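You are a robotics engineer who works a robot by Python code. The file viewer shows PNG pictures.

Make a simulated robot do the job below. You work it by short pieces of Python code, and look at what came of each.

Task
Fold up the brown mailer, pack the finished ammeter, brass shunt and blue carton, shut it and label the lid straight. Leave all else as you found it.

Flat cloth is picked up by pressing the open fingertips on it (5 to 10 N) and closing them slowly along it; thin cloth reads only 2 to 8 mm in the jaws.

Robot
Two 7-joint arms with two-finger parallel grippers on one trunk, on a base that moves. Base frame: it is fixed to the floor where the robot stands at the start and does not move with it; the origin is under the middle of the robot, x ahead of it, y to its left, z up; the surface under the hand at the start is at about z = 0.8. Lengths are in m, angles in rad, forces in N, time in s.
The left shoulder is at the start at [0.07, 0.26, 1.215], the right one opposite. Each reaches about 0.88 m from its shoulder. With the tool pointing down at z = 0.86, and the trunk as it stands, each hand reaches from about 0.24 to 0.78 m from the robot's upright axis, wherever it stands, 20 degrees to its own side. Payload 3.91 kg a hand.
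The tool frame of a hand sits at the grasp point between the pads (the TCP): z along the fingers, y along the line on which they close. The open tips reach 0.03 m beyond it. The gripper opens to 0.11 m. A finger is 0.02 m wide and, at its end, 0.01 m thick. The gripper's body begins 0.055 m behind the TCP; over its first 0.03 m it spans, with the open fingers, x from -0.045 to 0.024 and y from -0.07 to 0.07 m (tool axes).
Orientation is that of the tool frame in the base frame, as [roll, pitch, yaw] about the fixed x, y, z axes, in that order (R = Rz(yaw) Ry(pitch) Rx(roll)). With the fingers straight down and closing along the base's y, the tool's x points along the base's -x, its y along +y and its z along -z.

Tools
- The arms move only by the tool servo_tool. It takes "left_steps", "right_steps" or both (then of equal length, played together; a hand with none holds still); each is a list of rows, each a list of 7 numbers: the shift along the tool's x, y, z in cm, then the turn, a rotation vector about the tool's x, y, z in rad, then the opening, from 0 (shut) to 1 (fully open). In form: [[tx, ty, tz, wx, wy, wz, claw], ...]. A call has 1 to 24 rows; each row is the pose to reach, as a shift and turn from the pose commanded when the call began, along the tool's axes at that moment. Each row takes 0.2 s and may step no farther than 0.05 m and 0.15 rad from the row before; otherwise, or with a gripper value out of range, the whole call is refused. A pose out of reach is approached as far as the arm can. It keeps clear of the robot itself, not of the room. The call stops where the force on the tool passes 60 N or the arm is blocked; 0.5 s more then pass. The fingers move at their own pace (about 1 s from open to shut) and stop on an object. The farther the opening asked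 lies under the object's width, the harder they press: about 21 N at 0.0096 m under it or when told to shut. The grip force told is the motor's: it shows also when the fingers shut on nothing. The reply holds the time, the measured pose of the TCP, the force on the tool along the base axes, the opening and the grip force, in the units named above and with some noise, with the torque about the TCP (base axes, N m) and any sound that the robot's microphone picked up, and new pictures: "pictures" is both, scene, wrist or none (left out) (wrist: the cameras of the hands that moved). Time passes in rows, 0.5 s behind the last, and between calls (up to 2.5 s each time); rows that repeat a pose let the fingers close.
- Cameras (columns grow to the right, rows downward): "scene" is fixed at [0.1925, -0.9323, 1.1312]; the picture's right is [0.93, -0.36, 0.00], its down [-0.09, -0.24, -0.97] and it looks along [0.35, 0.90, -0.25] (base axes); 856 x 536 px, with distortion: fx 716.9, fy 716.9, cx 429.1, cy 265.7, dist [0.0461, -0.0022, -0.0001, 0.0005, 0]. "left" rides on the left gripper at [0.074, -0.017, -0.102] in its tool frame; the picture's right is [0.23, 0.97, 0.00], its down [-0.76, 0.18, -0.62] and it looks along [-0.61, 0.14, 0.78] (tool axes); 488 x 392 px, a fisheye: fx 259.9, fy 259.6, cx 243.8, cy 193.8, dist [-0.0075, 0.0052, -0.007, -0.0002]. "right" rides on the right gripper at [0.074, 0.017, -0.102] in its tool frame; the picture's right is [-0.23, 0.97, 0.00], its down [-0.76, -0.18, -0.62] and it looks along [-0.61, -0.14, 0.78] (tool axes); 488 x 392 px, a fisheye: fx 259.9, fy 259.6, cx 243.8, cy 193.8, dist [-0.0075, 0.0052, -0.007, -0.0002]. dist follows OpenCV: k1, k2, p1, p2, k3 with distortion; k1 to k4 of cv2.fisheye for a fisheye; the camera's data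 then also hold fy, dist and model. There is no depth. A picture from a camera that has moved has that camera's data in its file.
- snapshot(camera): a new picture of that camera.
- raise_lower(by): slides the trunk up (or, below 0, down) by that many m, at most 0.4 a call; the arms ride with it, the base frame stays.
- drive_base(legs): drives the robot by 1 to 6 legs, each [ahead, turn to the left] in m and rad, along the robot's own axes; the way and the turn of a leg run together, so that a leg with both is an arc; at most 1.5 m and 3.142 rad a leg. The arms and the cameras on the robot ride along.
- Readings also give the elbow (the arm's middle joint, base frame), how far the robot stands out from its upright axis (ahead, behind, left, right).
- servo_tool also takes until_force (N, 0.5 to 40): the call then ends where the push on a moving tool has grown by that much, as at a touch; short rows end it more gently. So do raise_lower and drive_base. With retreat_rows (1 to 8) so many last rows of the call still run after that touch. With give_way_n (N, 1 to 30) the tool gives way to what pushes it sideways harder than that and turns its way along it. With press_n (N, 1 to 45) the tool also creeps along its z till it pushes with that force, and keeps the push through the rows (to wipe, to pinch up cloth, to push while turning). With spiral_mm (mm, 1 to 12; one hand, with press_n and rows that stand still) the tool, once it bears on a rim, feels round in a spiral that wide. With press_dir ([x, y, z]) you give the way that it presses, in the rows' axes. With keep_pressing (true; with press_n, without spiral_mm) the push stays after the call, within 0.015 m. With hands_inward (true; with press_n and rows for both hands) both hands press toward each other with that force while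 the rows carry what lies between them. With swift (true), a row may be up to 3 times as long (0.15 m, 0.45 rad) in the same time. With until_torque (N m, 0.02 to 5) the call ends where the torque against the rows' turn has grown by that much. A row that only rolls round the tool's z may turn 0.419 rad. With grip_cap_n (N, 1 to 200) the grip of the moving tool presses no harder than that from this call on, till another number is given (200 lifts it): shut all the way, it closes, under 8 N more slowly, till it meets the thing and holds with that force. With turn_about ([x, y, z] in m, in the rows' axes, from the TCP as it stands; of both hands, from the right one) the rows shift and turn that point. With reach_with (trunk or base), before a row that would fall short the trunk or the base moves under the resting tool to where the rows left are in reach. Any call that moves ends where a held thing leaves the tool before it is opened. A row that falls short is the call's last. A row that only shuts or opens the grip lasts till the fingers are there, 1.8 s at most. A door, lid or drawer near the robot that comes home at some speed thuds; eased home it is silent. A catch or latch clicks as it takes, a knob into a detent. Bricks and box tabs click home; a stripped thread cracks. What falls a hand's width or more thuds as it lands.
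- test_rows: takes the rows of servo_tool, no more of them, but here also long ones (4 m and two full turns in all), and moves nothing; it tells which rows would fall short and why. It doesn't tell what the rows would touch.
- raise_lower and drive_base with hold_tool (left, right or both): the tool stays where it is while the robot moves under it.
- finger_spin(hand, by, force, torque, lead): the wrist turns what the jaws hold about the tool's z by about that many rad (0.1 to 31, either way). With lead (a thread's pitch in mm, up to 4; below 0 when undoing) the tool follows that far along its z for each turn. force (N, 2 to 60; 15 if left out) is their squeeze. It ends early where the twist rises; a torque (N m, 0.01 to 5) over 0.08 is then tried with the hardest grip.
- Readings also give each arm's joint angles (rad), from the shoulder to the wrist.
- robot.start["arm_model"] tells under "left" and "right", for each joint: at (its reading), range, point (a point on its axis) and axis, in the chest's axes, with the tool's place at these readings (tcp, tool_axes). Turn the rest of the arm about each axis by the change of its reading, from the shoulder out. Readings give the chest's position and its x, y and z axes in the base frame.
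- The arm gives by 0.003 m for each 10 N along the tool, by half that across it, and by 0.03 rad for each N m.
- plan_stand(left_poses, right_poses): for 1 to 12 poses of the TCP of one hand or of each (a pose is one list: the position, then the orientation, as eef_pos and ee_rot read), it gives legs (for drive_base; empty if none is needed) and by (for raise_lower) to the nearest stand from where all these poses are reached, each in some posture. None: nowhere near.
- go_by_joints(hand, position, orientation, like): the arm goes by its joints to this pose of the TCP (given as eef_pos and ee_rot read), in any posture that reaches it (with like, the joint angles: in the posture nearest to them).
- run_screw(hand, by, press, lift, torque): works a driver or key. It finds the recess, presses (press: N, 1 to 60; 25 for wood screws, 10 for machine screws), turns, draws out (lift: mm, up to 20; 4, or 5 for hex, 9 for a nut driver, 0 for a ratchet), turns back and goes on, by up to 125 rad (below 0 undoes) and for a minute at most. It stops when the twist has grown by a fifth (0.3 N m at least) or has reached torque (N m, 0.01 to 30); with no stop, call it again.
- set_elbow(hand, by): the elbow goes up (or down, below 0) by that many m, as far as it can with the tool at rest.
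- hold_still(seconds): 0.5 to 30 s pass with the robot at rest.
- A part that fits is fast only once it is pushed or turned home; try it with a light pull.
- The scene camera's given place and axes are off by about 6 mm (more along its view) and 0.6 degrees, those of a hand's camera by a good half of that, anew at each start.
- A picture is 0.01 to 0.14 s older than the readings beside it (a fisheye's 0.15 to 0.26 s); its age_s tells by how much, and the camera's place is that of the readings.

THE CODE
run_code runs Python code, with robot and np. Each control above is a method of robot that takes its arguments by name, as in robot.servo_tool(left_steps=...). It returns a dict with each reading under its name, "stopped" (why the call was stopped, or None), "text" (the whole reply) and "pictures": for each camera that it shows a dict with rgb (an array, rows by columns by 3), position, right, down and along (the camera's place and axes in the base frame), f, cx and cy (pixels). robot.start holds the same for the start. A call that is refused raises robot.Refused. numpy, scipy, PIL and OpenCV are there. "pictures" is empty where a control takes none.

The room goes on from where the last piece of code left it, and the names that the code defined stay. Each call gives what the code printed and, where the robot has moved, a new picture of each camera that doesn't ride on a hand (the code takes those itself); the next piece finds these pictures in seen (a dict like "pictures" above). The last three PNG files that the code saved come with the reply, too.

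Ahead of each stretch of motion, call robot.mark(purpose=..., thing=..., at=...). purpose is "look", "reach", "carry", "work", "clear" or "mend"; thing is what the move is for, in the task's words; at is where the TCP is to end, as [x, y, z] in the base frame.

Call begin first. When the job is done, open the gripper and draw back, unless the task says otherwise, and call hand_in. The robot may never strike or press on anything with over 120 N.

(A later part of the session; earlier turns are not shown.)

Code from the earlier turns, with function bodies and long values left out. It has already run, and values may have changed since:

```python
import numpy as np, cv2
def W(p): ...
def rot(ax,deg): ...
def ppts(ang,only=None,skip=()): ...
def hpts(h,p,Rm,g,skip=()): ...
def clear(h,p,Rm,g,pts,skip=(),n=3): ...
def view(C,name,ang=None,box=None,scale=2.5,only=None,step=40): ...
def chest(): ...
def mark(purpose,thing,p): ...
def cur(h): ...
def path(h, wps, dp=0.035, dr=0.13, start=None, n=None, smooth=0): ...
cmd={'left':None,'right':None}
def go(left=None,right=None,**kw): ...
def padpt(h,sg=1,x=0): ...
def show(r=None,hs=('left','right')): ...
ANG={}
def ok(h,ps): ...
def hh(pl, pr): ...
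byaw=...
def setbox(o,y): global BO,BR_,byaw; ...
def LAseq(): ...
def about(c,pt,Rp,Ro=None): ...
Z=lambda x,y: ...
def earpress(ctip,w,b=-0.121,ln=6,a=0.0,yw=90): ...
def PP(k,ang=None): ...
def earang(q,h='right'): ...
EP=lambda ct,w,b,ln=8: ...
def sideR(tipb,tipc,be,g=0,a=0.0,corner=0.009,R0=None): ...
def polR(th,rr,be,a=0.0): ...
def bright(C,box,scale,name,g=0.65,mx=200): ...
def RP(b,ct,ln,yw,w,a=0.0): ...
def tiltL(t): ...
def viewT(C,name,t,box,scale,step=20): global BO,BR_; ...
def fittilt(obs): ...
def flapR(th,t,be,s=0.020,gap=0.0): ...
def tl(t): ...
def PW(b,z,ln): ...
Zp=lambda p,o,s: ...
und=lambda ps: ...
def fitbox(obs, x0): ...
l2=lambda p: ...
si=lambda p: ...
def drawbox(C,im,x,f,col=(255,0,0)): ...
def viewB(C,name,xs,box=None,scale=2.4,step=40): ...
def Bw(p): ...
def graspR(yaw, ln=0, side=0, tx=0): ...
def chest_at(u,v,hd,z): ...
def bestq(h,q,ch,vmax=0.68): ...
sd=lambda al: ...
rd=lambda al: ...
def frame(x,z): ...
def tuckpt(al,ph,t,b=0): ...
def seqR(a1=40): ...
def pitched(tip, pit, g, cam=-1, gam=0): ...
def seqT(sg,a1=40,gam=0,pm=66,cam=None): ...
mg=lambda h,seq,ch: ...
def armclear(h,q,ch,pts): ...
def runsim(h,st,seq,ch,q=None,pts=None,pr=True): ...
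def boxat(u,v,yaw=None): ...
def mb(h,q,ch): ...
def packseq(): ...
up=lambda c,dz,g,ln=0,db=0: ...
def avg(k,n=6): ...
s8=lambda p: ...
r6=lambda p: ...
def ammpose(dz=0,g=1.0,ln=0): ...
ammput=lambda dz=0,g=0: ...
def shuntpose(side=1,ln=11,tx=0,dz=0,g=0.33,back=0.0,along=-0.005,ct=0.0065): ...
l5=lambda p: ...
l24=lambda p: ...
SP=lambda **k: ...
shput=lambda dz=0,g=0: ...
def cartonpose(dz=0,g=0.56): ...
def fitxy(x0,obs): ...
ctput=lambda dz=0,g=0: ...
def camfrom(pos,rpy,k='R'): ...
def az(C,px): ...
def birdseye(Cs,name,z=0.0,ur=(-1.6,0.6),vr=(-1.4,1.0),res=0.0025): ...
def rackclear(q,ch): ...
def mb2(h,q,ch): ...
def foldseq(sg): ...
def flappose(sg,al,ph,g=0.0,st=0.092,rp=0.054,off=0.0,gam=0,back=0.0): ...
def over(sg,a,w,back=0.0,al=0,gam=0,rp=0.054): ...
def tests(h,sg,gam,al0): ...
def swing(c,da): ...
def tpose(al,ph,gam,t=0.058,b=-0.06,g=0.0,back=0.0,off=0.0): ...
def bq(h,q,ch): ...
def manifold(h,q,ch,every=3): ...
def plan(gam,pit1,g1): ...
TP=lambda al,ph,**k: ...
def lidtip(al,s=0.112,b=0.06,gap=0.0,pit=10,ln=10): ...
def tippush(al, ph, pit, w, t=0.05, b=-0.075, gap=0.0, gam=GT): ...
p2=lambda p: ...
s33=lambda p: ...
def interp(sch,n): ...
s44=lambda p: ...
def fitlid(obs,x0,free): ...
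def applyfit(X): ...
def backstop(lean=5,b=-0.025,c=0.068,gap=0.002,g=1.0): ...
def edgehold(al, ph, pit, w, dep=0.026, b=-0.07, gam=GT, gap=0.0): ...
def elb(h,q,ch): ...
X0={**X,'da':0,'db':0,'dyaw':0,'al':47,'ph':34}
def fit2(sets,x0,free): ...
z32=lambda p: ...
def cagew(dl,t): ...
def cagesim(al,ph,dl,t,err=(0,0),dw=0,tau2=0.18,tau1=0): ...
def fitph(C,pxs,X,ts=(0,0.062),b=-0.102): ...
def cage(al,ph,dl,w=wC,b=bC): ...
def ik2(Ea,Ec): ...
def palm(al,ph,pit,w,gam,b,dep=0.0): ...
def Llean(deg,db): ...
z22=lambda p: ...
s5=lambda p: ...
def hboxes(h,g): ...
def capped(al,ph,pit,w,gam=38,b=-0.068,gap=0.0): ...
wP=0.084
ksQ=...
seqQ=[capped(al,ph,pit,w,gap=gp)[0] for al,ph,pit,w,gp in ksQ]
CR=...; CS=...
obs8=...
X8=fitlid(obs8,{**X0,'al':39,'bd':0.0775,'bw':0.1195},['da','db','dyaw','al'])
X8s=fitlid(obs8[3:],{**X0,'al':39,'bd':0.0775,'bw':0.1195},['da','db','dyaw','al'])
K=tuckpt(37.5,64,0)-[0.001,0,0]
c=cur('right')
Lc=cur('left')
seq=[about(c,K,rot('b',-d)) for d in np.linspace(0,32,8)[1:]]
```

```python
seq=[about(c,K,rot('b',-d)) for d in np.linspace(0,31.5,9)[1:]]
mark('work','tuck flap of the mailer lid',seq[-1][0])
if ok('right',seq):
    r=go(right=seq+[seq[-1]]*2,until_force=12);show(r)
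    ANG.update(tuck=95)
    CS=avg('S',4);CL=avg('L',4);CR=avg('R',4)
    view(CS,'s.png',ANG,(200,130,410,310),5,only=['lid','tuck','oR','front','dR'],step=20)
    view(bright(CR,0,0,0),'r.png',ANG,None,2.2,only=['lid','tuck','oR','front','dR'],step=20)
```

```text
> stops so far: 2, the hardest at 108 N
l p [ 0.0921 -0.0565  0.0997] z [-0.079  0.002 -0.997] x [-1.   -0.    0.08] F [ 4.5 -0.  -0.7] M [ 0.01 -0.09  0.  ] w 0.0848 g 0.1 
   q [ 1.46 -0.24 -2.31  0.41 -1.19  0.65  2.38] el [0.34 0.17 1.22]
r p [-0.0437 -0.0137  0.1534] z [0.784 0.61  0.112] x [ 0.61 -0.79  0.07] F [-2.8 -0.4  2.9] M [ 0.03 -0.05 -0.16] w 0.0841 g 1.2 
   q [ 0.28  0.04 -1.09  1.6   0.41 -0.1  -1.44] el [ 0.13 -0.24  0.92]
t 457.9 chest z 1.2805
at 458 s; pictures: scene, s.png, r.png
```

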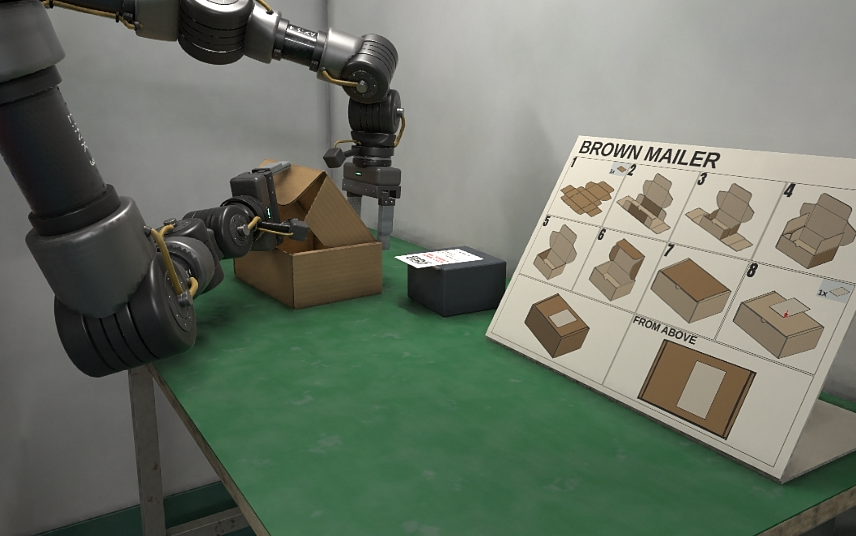

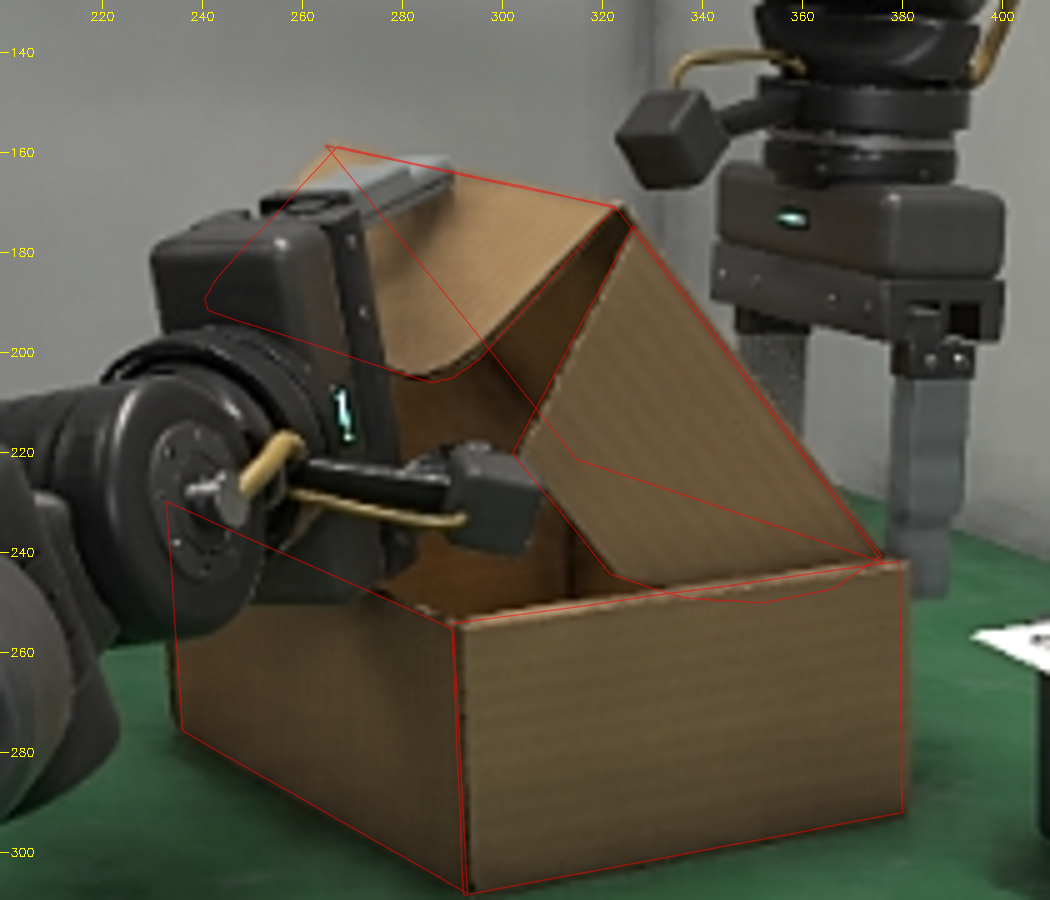

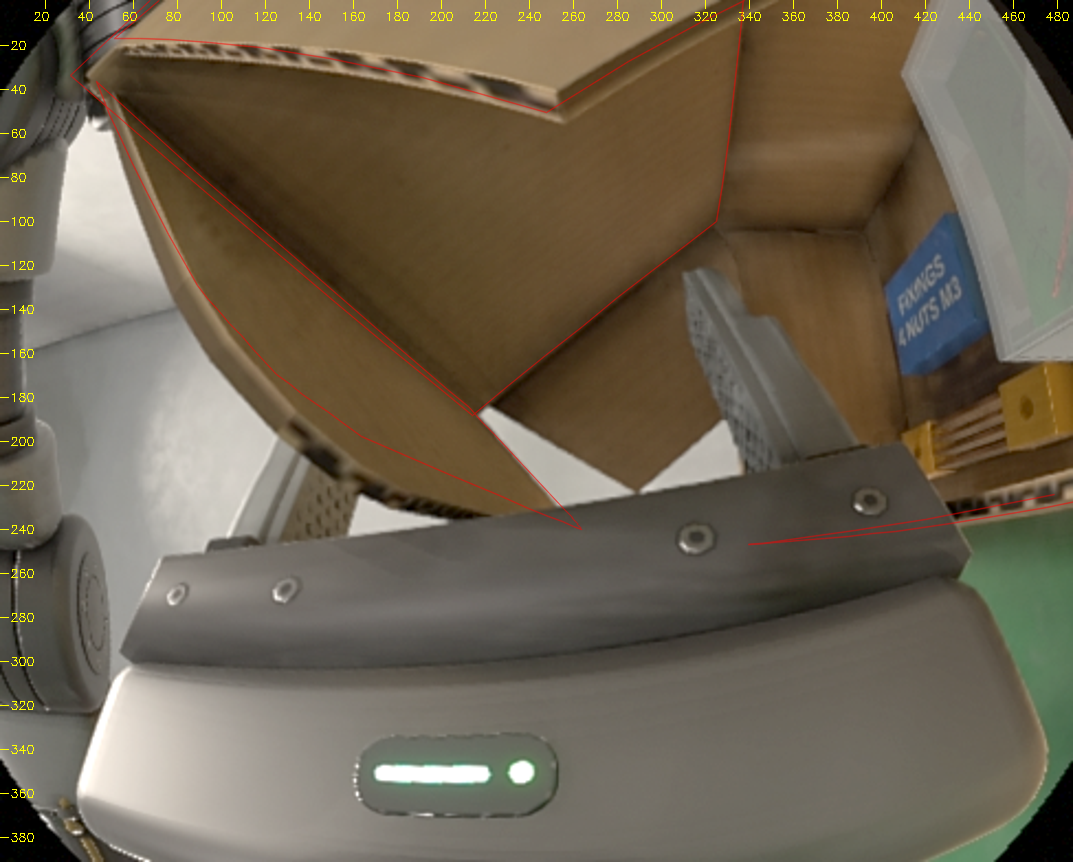

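```python
c=cur('right');P0=padpt('right',-1,0.01);print(P0)
def uptip(P,pit,w,gam=38):
    Rm=pitched(np.zeros(3),pit,0,-1,gam)[1];return (np.array(P)-Rm@[0.01,-w/2,0.03],Rm,w/0.11)
Pe=tuckpt(43,65,0.037,-0.045)-0.0025*rd(108);print(Pe)
wp=[uptip([-0.023,-0.007,0.2045],88,0.084),uptip([-0.034,-0.015,0.200],74,0.08),uptip([-0.048,-0.03,0.193],60,0.068),uptip(Pe,48,0.055)]
pr=path('right',wp,dp=0.014,dr=0.1,smooth=1)
for s in pr: print(s[0].round(3),round(s[2]*.11,3),clear('right',*s,ppts(ANG,only=['front','oR','dR','sR']),n=1),[clear('right',*s,ppts({**ANG,'lid':al,'tuck':ph},only=['tuck']),skip=('tip-',),n=1)[0] for al,ph in((40,65),(48,65),(48,80))])
mark('work','tuck flap of the mailer lid',pr[-1][0])
if ok('right',pr):
    r=go(right=pr+[pr[-1]]*3);show(r)
    ANG.update(lid=43,tuck=65)
    CS=avg('S',4);CL=avg('L',4);CR=avg('R',4)
    view(CS,'s.png',ANG,(200,130,410,310),5,only=['lid','tuck','oR','front','dR'],step=20)
    view(bright(CR,0,0,0),'r.png',ANG,(20,0,360,260),3.2,only=['lid','tuck','oR','front','dR'],step=20)
```

```text
[-0.0198 -0.0039  0.1997]
[-0.06106139 -0.045       0.18514707]
[-0.049 -0.016  0.16 ] 0.084 [(0.0154, 'fin+', 'front')] [(-0.0094, 'body', 'tuck'), (-0.0191, 'body', 'tuck'), (-0.0123, 'body', 'tuck')]
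[-0.056 -0.019  0.164] 0.083 [(0.0222, 'fin+', 'front')] [(-0.0067, 'body', 'tuck'), (-0.0131, 'body', 'tuck'), (-0.0064, 'body', 'tuck')]
[-0.064 -0.021  0.167] 0.082 [(0.0259, 'fin+', 'front')] [(-0.0017, 'body', 'tuck'), (-0.0066, 'body', 'tuck'), (0.0021, 'body', 'tuck')]
[-0.071 -0.025  0.169] 0.08 [(0.0284, 'fin+', 'front')] [(0.0049, 'body', 'tuck'), (-0.0001, 'body', 'tuck'), (0.004, 'fin+', 'tuck')]
[-0.078 -0.03   0.172] 0.077 [(0.0336, 'tip+', 'front')] [(0.0122, 'body', 'tuck'), (0.0094, 'body', 'tuck'), (0.0009, 'fin+', 'tuck')]
[-0.085 -0.036  0.176] 0.072 [(0.0364, 'tip+', 'front')] [(0.0156, 'fin-', 'tuck'), (0.0092, 'fin+', 'tuck'), (-0.0018, 'tip+', 'tuck')]
[-0.091 -0.042  0.179] 0.067 [(0.0426, 'tip+', 'front')] [(0.0157, 'fin-', 'tuck'), (0.0063, 'fin+', 'tuck'), (-0.0031, 'tip+', 'tuck')]
[-0.097 -0.049  0.182] 0.061 [(0.0502, 'tip+', 'front')] [(0.0154, 'fin-', 'tuck'), (0.0045, 'tip+', 'tuck'), (-0.0022, 'tip+', 'tuck')]
[-0.102 -0.056  0.185] 0.055 [(0.0583, 'tip+', 'front')] [(0.0151, 'fin-', 'tuck'), (0.0038, 'tip+', 'tuck'), (0.0056, 'tip+', 'tuck')]
  > stops so far: 2, the hardest at 108 N
l p [ 0.0906 -0.0575  0.0987] z [-0.083  0.002 -0.997] x [-1.   -0.    0.08] F [ 0.4  0.6 -0.2] M [-0.01  0.    0.01] w 0.0848 g 0.0 
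   q [ 1.46 -0.24 -2.31  0.42 -1.19  0.65  2.38] el [0.34 0.17 1.22]
r p [-0.1009 -0.0574  0.1838] z [ 0.584  0.617 -0.528] x [ 0.46 -0.79 -0.41] F [-0.3 -0.   1.1] M [ 0.01 -0.05 -0.02] w 0.0556 g 0.4 
   q [ 0.31  0.03 -0.68  2.09 -0.74 -1.17 -0.27] el [ 0.16 -0.25  0.93]
t 460.3 chest z 1.2804
at 460 s; pictures: scene, s.png, r.png
```

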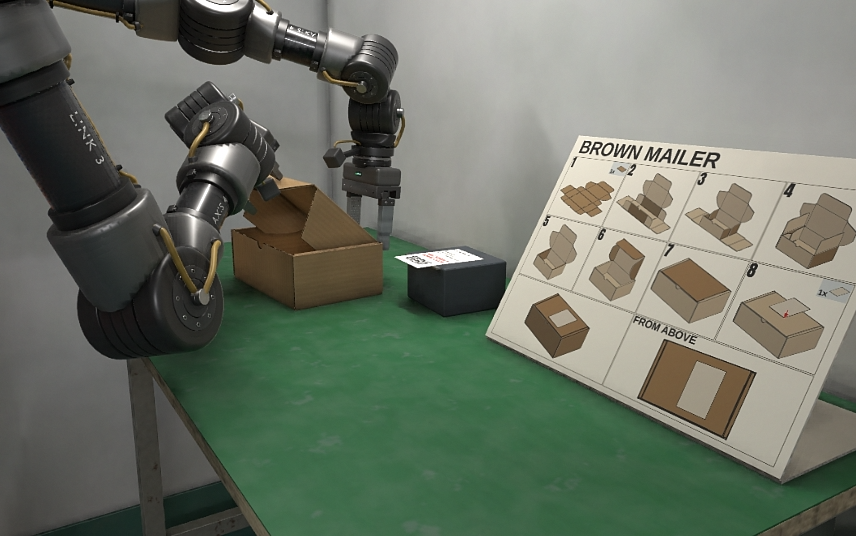

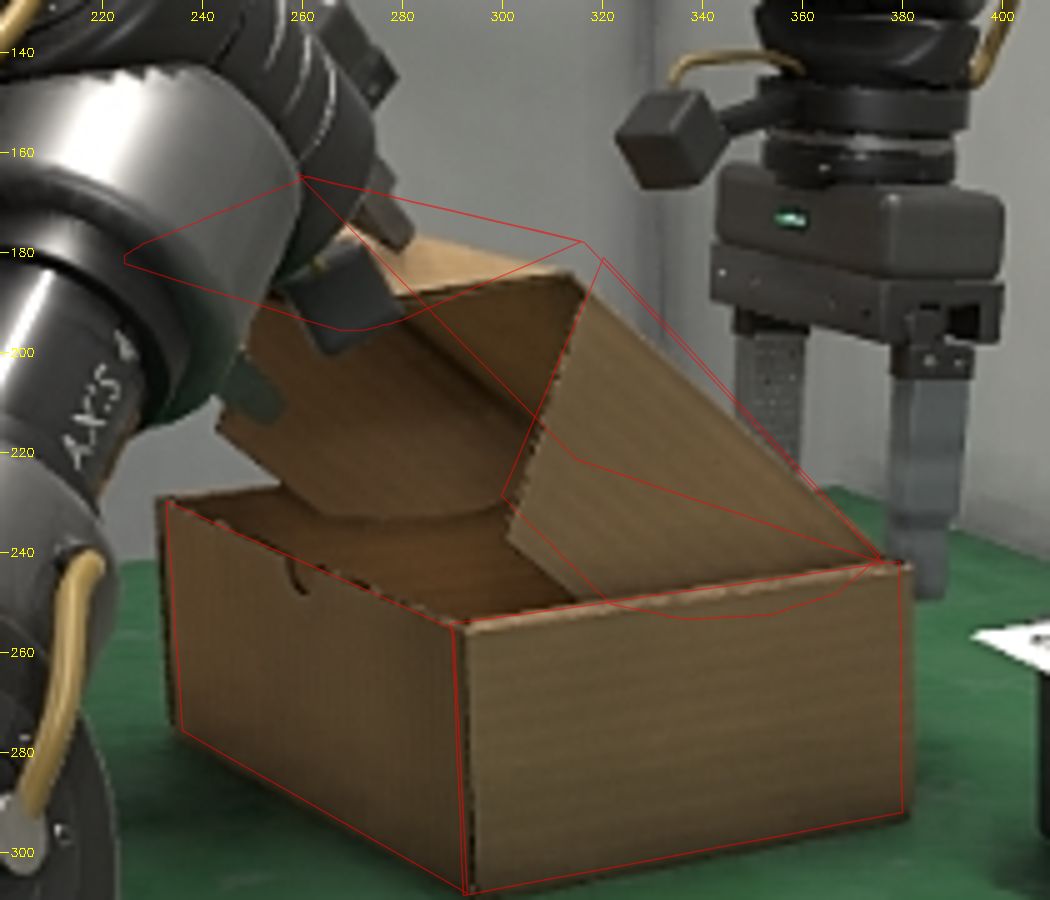

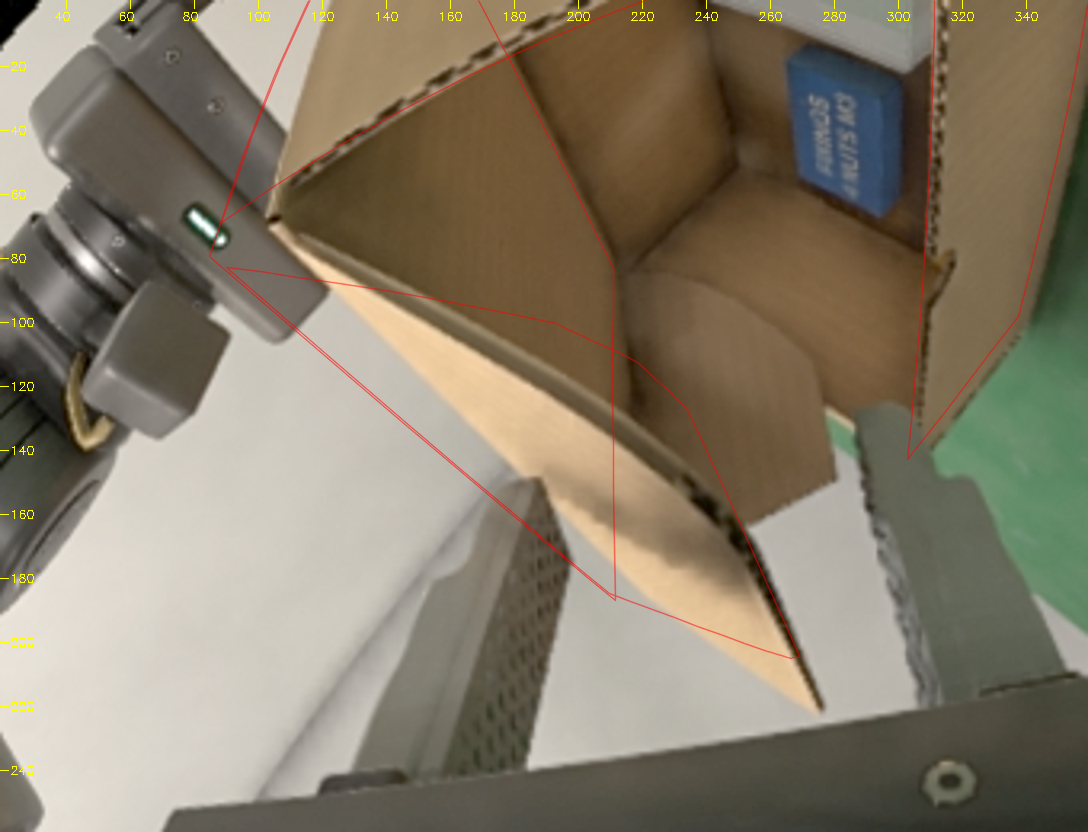

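```python
z32b=lambda p:Zp(p,(20,0),3.2)
obs9=[(CR,('lid',None,0,-1),z32b((270,220))),(CR,('box',0.97,0.913,0.083),z32b((625,268))),(CR,('box',-0.98,0,0.083),z32b((934,278))),(CR,('box',-1,1,0.0),z32b((1026,330))),
(CS,('lid',None,0,-1),s5((570,274))),(CS,('box',-1,-1,0.086),s5((460,626))),(CS,('box',1,-1,0.086),s5((912,564))),(CS,('box',-1,1,0.086),s5((157,496)))]
X9=fitlid(obs9[:4],{**X0,'al':47,'bd':0.0775,'bw':0.1195},['da','db','al'])
X9s=fitlid(obs9[4:],{**X0,'al':47,'bd':0.0775,'bw':0.1195},['da','db','dyaw','al'])
print(fitph(CR,[z32b(q) for q in[(400,296),(520,362),(620,428)]],X9),fitph(CS,[s5(q) for q in[(480,286),(410,295)]],X9s))
print(padpt('right',-1,0.01),padpt('right',1,0.01))
```

```text
{'da': -0.0038, 'db': -0.0038, 'dyaw': 0.0, 'al': 48.1272, 'ph': 34.0, 'LD': 0.15, 'lw': 0.107, 'hc': 0.0845, 'bw': 0.1195, 'bd': 0.0775} [ 0.3  0.7 -1.6  0.3  0.1  0.   1.2 -2.6]
{'da': -0.0018, 'db': -0.0068, 'dyaw': 0.2663, 'al': 47.3713, 'ph': 34.0, 'LD': 0.15, 'lw': 0.107, 'hc': 0.0845, 'bw': 0.1195, 'bd': 0.0775} [-0.9 -0.7  0.7  0.5  0.2  0.1  0.  -0.2]
[(4.2, np.float64(46.0)), (4.8, np.float64(47.0)), (9.7, np.float64(45.0))] [(0.9, np.float64(48.0)), (1.1, np.float64(49.0)), (1.4, np.float64(47.0))]
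[-0.0598 -0.0467  0.1849] [-0.0978 -0.0468  0.1427]
at 460 s; pictures: none, as the robot has not moved
```

```python
setbox(W(np.array([-0.002,-0.003,0])),byaw);cmd['left']=cmd['right']=None;ANG.update(lid=47.8,tuck=47)
for dl,t in((68,0.04),(66,0.04),(68,0.045)):
    print(dl,t,round(cagew(dl,t),4))
    for al,ph in((59,50),(57,60),(54,72),(51,86),(47,110)):
        print('  ',al,ph,[cagesim(al,ph,dl,t,e,tau2=min(0.2,(ph-42)*0.0043),tau1=(al-47)*0.0043) for e in((0,0),(0.004,0),(-0.004,0),(0,0.004),(0,-0.004))])
wC=0.033;bC=-0.055
s=cage(59,50,67,w=wC,b=bC);runsim('right',cur('right'),[s,cage(54,72,65,w=wC,b=bC),cage(47,110,68,w=wC,b=bC)],chest())
```

```text
68 0.04 0.0336
   59 50 [(59, 50, 68, 40, 13, 1), (57, 59, 75, 41, 9, 1), None, (59, 43, 61, 38, 18, 3), (59, 54, 73, 41, 10, 1)]
   57 60 [(57, 60, 68, 40, 13, 3), (55, 68, 74, 41, 9, 2), (60, 48, 59, 38, 19, 8), (57, 55, 63, 39, 16, 4), (57, 64, 72, 41, 11, 3)]
   54 72 [(54, 72, 68, 40, 13, 5), (52, 79, 73, 41, 10, 4), (56, 64, 62, 39, 17, 7), (54, 68, 64, 39, 16, 6), (55, 75, 72, 41, 11, 4)]
   51 86 [(51, 86, 68, 40, 13, 6), (50, 92, 72, 41, 10, 5), (53, 80, 63, 39, 16, 7), (50, 83, 64, 39, 16, 7), (52, 89, 72, 41, 11, 5)]
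   47 110 [(47, 110, 68, 40, 13, 5), (46, 115, 72, 41, 11, 4), (48, 105, 64, 39, 16, 5), (46, 107, 64, 39, 16, 5), (48, 112, 72, 41, 11, 5)]
66 0.04 0.0332
   59 50 [(59, 50, 66, 40, 14, 2), (57, 60, 73, 41, 10, 1), None, (60, 42, 59, 38, 19, 4), (59, 55, 71, 41, 11, 1)]
   57 60 [(57, 60, 66, 40, 14, 3), (55, 68, 72, 41, 10, 3), (60, 47, 56, 37, 21, 11), (57, 55, 61, 39, 18, 5), (57, 64, 70, 41, 12, 3)]
   54 72 [(54, 72, 66, 40, 14, 5), (52, 79, 71, 41, 11, 4), (56, 64, 60, 38, 19, 7), (54, 68, 62, 39, 17, 6), (55, 75, 70, 41, 12, 4)]
   51 86 [(51, 86, 66, 40, 14, 6), (50, 92, 70, 41, 11, 5), (53, 80, 61, 39, 18, 7), (50, 83, 62, 39, 17, 7), (52, 89, 70, 41, 12, 6)]
   47 110 [(47, 110, 66, 40, 14, 5), (46, 115, 70, 41, 12, 4), (48, 105, 62, 39, 17, 5), (46, 107, 62, 39, 17, 5), (48, 112, 70, 41, 12, 5)]
68 0.045 0.0289
   59 50 [(59, 50, 68, 45, 11, 1), (57, 58, 74, 46, 8, 1), (63, 36, 58, 43, 17, 4), (59, 45, 63, 44, 14, 2), (59, 54, 72, 46, 9, 1)]
   57 60 [(57, 60, 68, 45, 11, 3), (55, 67, 73, 46, 8, 2), (59, 51, 61, 44, 15, 4), (57, 56, 64, 44, 13, 3), (58, 63, 72, 45, 9, 2)]
   54 72 [(54, 72, 68, 45, 11, 4), (52, 78, 72, 46, 9, 4), (56, 65, 63, 44, 14, 5), (53, 69, 64, 44, 13, 5), (55, 75, 71, 45, 9, 4)]
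   51 86 [(51, 86, 68, 45, 11, 5), (50, 91, 72, 46, 9, 5), (52, 80, 64, 44, 14, 6), (50, 83, 65, 44, 13, 6), (52, 88, 71, 45, 10, 5)]
   47 110 [(47, 110, 68, 45, 11, 4), (46, 115, 72, 46, 9, 4), (48, 105, 64, 44, 13, 5), (46, 108, 65, 44, 13, 4), (48, 112, 71, 45, 9, 4)]
   0 e0.000 m0.40 [ 0.28  0.03 -0.61  2.11 -1.03 -1.17 -0.  ] elv-0.25 None None
   1 e0.000 m0.40 [ 0.1   0.11 -0.86  2.07  0.07 -0.89 -1.12] elv-0.26 None None
   2 e0.000 m0.48 [ 0.09  0.14 -0.91  1.82  0.23 -0.24 -1.46] elv-0.28 None None
at 460 s; pictures: none, as the robot has not moved
```

```python
wC=0.032
s0=cage(60,52,68,w=wC,b=bC);P1=s0[0]+s0[1]@[0.01,-wC/2,0.03];print(P1)
c=cur('right');P0=padpt('right',-1,0.01)
wp=[uptip((P0+P1)/2+[-0.002,0,0.002],45,0.053),uptip(P1+[0,0,0.002],44,0.044)]
pr=path('right',wp,dp=0.012,dr=0.1)+[uptip(P1+[0,0,0.001],44,0.038),s0]
for s in pr: print(s[0].round(3),round(s[2]*.11,3))
mark('work','tuck flap of the mailer lid',pr[-1][0])
if ok('right',pr):
    r=go(right=pr+[pr[-1]]*3);show(r)
    ANG.update(lid=60,tuck=52)
    CS=avg('S',4);CL=avg('L',4);CR=avg('R',4)
    view(CS,'s.png',ANG,(200,130,410,310),5,only=['lid','tuck','oR','front','dR'],step=20)
    view(bright(CR,0,0,0),'r.png',ANG,(20,0,360,260),3.2,only=['lid','tuck','oR','front','dR'],step=20)
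    view(bright(CR,0,0,0),'r2.png',None,(170,100,310,220),7,step=20)
```

```text
[-0.09192833 -0.055       0.14527007]
[-0.107 -0.057  0.177] 0.054
[-0.116 -0.06   0.17 ] 0.053
[-0.122 -0.063  0.162] 0.049
[-0.128 -0.066  0.153] 0.044
[-0.126 -0.066  0.155] 0.038
[-0.124 -0.066  0.156] 0.032
  > stops so far: 2, the hardest at 108 N
l p [ 0.0925 -0.0543  0.0987] z [-0.083  0.002 -0.997] x [-1.   -0.    0.08] F [0.4 0.1 0.1] M [ 0.01 -0.03  0.02] w 0.0848 g 0.0 
   q [ 1.46 -0.24 -2.31  0.42 -1.19  0.65  2.38] el [0.34 0.17 1.22]
r p [-0.1245 -0.0638  0.1551] z [ 0.543  0.618 -0.568] x [ 0.43 -0.79 -0.45] F [-0.5  0.3  0.1] M [0.03 0.03 0.02] w 0.0322 g 0.1 
   q [ 0.24  0.06 -0.67  2.11 -0.79 -1.16 -0.21] el [ 0.13 -0.26  0.92]
t 462.2 chest z 1.2804
at 462 s; pictures: scene, s.png, r.png, r2.png
```

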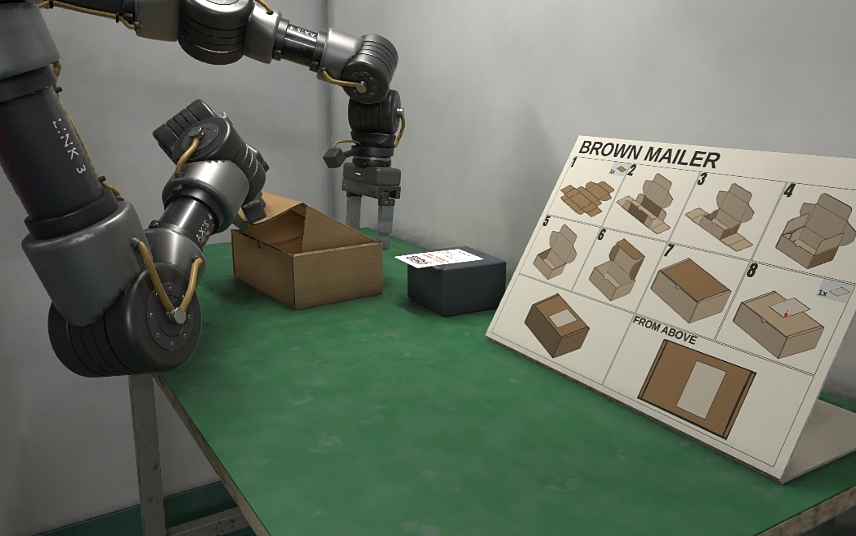

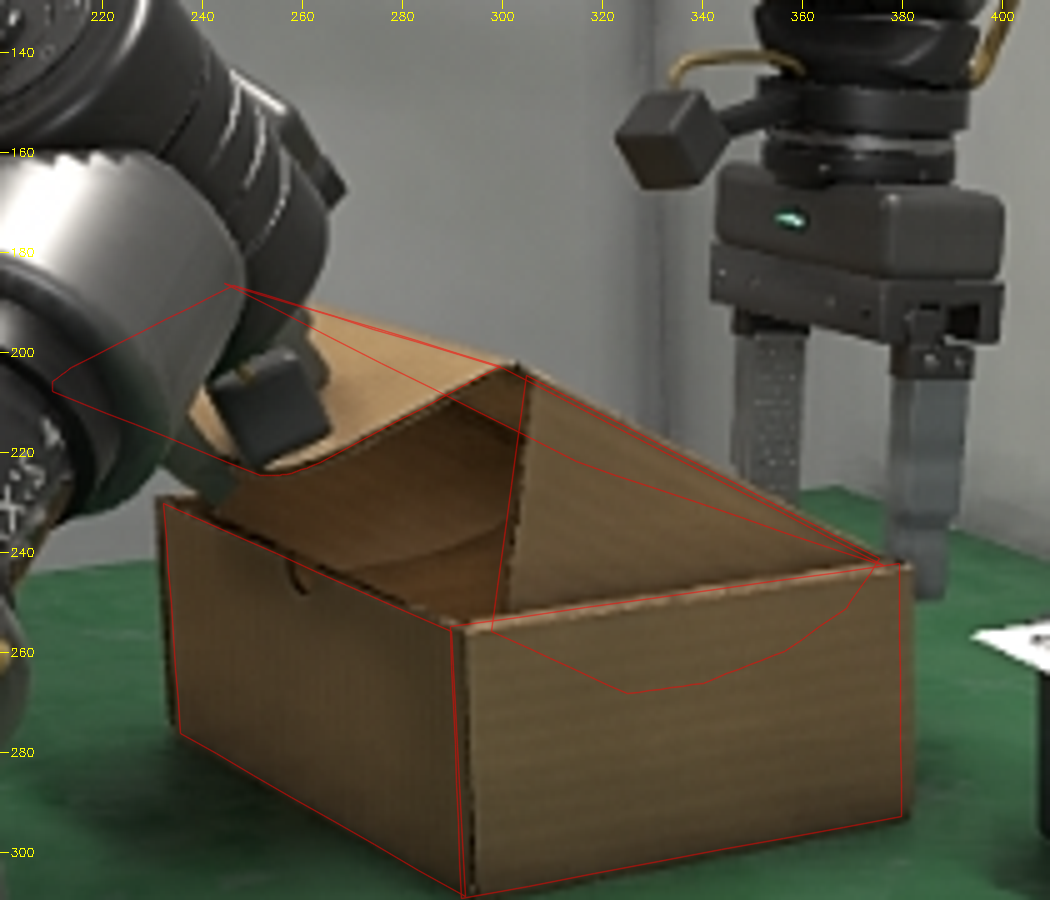

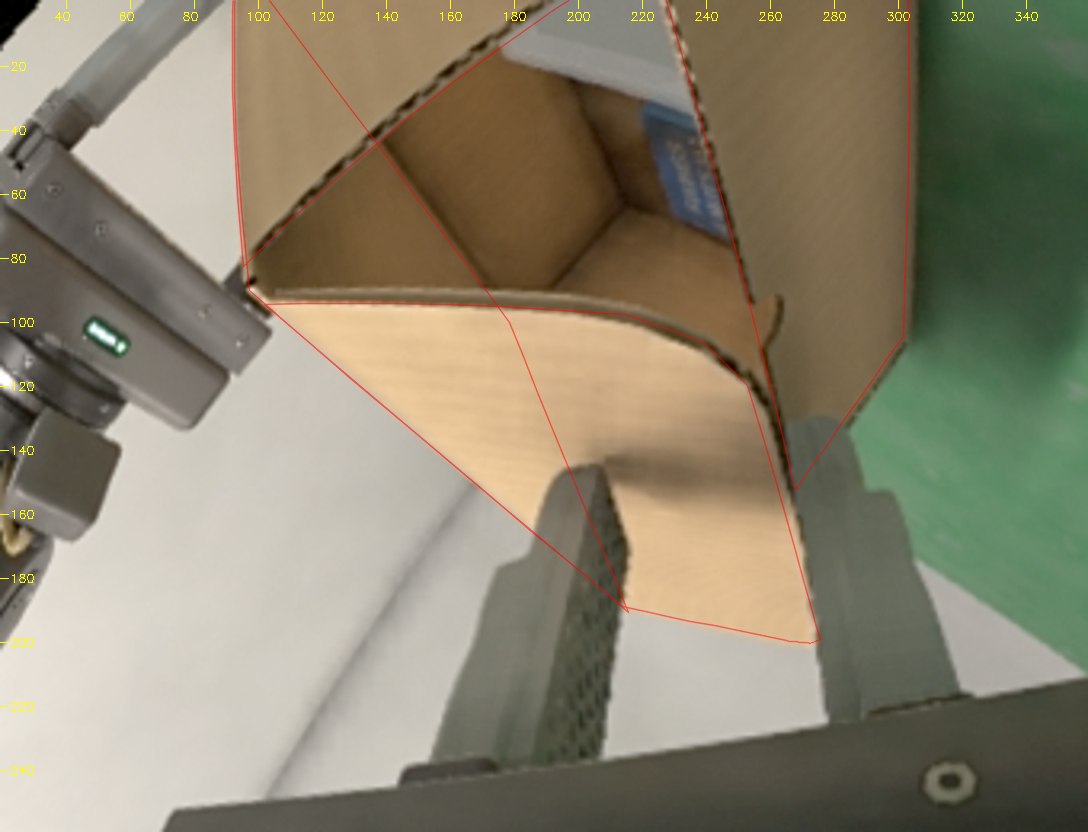

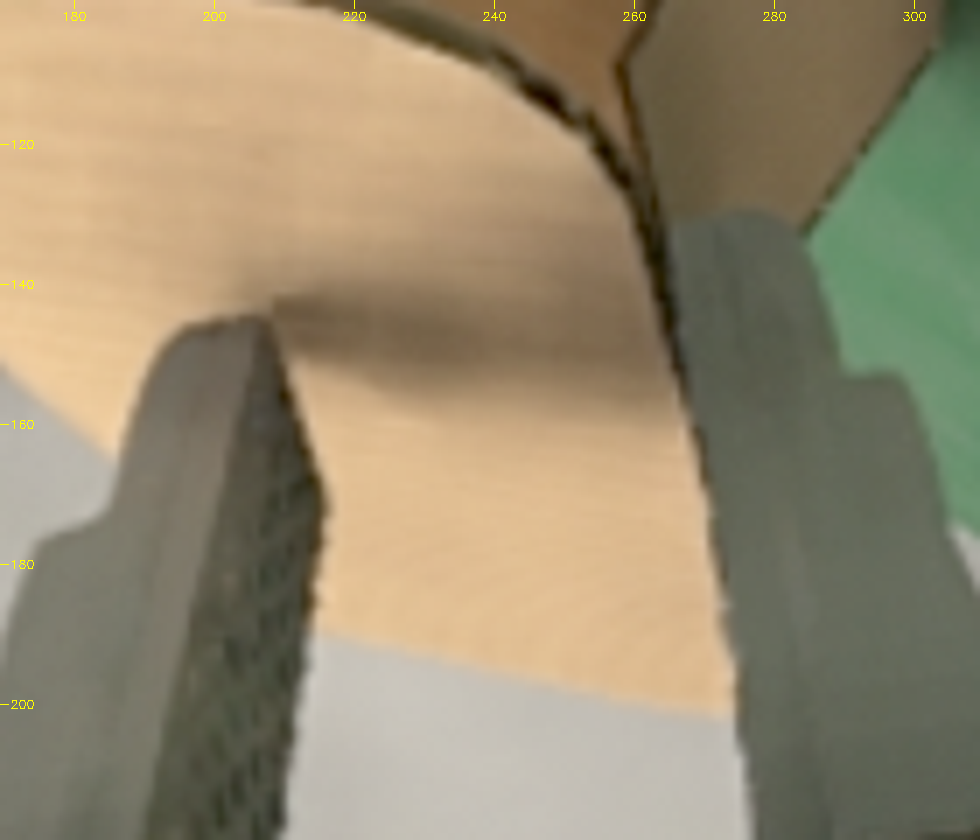

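```python
ksC=[(59,56,67.5),(57.8,61,67),(56.3,66,66.5),(55,71,66),(53.6,76,65.5),(52.3,81,65),(51,86,65)]
seq=[cage(*k,w=wC,b=bC) for k in ksC]
mark('work','tuck flap of the mailer lid',seq[-1][0])
if ok('right',seq):
    r=go(right=seq+[seq[-1]]*2,until_force=18);show(r)
    ANG.update(lid=51,tuck=86)
    CS=avg('S',4);CL=avg('L',4);CR=avg('R',4)
    view(CS,'s.png',ANG,(200,130,410,310),5,only=['lid','tuck','oR','front','dR'],step=20)
    view(bright(CR,0,0,0),'r.png',ANG,(40,0,380,260),3.2,only=['lid','tuck','oR','front','dR'],step=20)
```

```text
> stops so far: 2, the hardest at 108 N
l p [ 0.0928 -0.0537  0.099 ] z [-0.082 -0.    -0.997] x [-1.   -0.    0.08] F [ 3.   0.5 -0.4] M [-0.   -0.08  0.14] w 0.0848 g 0.0 
   q [ 1.46 -0.24 -2.31  0.41 -1.19  0.65  2.38] el [0.34 0.17 1.22]
r p [-0.1031 -0.0646  0.1444] z [ 0.748  0.615 -0.248] x [ 0.59 -0.79 -0.19] F [-4.3  0.4  1.6] M [ 0.01 -0.08  0.07] w 0.0326 g 2.0 
   q [ 0.09  0.13 -0.91  2.    0.2  -0.65 -1.3 ] el [ 0.07 -0.29  0.9 ]
t 464.2 chest z 1.2804
at 464 s; pictures: scene, s.png, r.png
```

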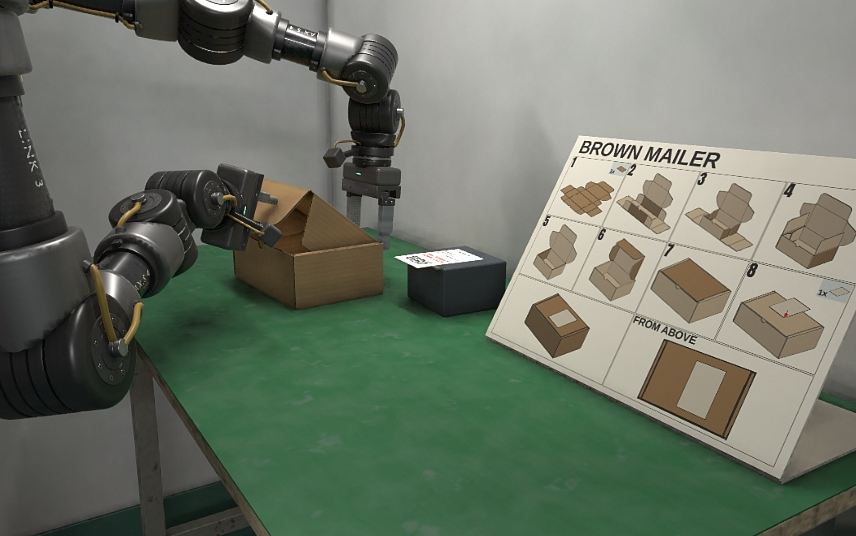

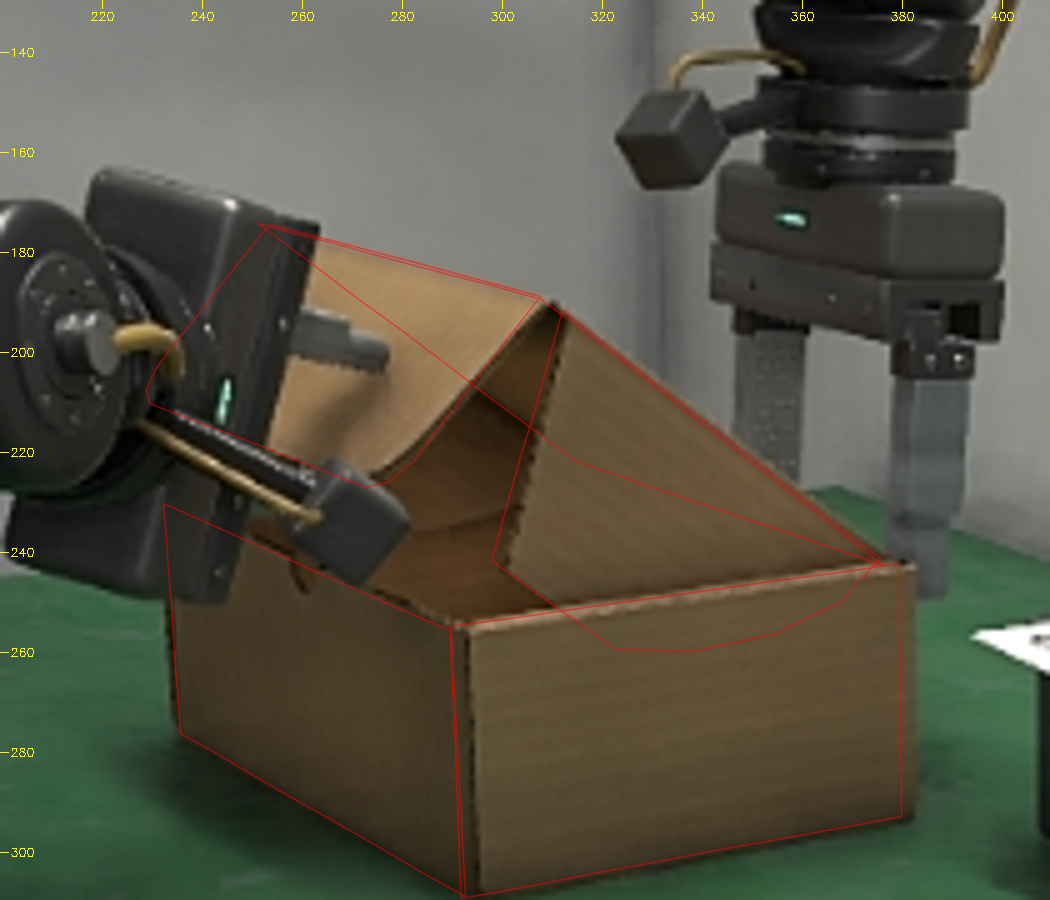

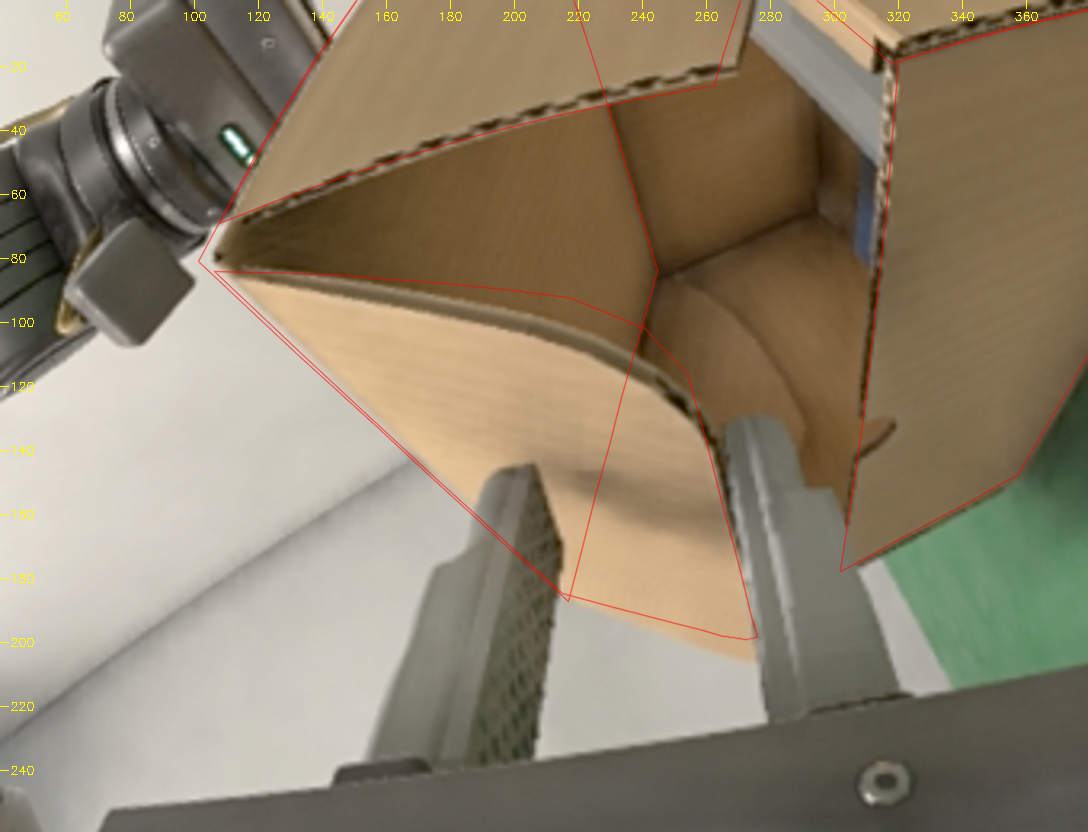

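```python
tC=0.075-(wC-0.003*np.cos(np.radians(68)))/np.sin(np.radians(68));print(tC)
ksC=[(49.7,92,65.5),(48.4,98,66),(47.2,104,66.5),(46.2,110,67),(45.3,116,68)]
seq=[cage(*k,w=wC,b=bC) for k in ksC]
ksE=[(45,118,89,0.040),(45,118.5,82,0.045),(45,118.5,75,0.045),(45,118.5,68,0.045),(45.5,118.5,61,0.045),(46.5,118.5,55,0.045),(48,118.5,50,0.045)]
seq2=[tippush(*k,t=tC,b=bC) for k in ksE]
for k,s in zip([(k[0],k[1]) for k in ksC+ksE],seq+seq2):
    P_=ppts({**ANG,'lid':k[0],'tuck':k[1]-4});print(k,clear('right',*s,{n:P_[n] for n in('front','oR','dR','sR')},n=1),clear('right',*s,{'t':P_['tuck']},skip=('tip-','fin-'),n=1))
mark('work','tuck flap of the mailer lid',seq2[-1][0])
if ok('right',seq+seq2):
    r=go(right=seq+seq2+[seq2[-1]]*2,until_force=15);show(r)
    ANG.update(lid=48,tuck=114)
    CS=avg('S',4);CL=avg('L',4);CR=avg('R',4)
    view(CS,'s.png',ANG,(200,130,410,310),5,only=['lid','tuck','oR','front','dR'],step=20)
    view(bright(CR,0,0,0),'r.png',ANG,(40,0,380,260),3.2,only=['lid','tuck','oR','front','dR'],step=20)
```

```text
0.041698966911822795
(49.7, 92) [(0.0249, 'tip+', 'front')] [(0.002, 'tip+', 't')]
(48.4, 98) [(0.025, 'fin+', 'front')] [(0.0019, 'tip+', 't')]
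(47.2, 104) [(0.0207, 'fin+', 'front')] [(0.0018, 'tip+', 't')]
(46.2, 110) [(0.0185, 'fin+', 'front')] [(0.0017, 'tip+', 't')]
(45.3, 116) [(0.0161, 'fin+', 'front')] [(0.0016, 'tip+', 't')]
(45, 118) [(0.0109, 'fin+', 'front')] [(0.0081, 'tip+', 't')]
(45, 118.5) [(0.0095, 'fin+', 'front')] [(0.0117, 'tip+', 't')]
(45, 118.5) [(0.0134, 'fin+', 'front')] [(0.011, 'tip+', 't')]
(45, 118.5) [(0.0197, 'tip+', 'front')] [(0.0107, 'tip+', 't')]
(45.5, 118.5) [(0.019, 'tip+', 'front')] [(0.0118, 'tip+', 't')]
(46.5, 118.5) [(0.0185, 'tip+', 'front')] [(0.0151, 'tip+', 't')]
(48, 118.5) [(0.0192, 'tip+', 'front')] [(0.0191, 'tip+', 't')]
  > stops so far: 2, the hardest at 108 N
l p [ 0.0942 -0.0539  0.0991] z [-0.08  -0.    -0.997] x [-1.   -0.    0.08] F [ 3.9 -0.3  0. ] M [-0.02 -0.11  0.1 ] w 0.0849 g 0.1 
   q [ 1.46 -0.24 -2.31  0.41 -1.19  0.65  2.38] el [0.34 0.17 1.22]
r p [-0.086  -0.0652  0.1488] z [ 0.605  0.618 -0.501] x [ 0.47 -0.79 -0.4 ] F [-3.5 -0.1  3.2] M [ 0.07 -0.16  0.03] w 0.0451 g 0.1 
   q [ 0.25  0.1  -0.74  2.02 -0.4  -1.03 -0.58] el [ 0.14 -0.27  0.92]
t 467.4 chest z 1.2804
at 467 s; pictures: scene, s.png, r.png
```

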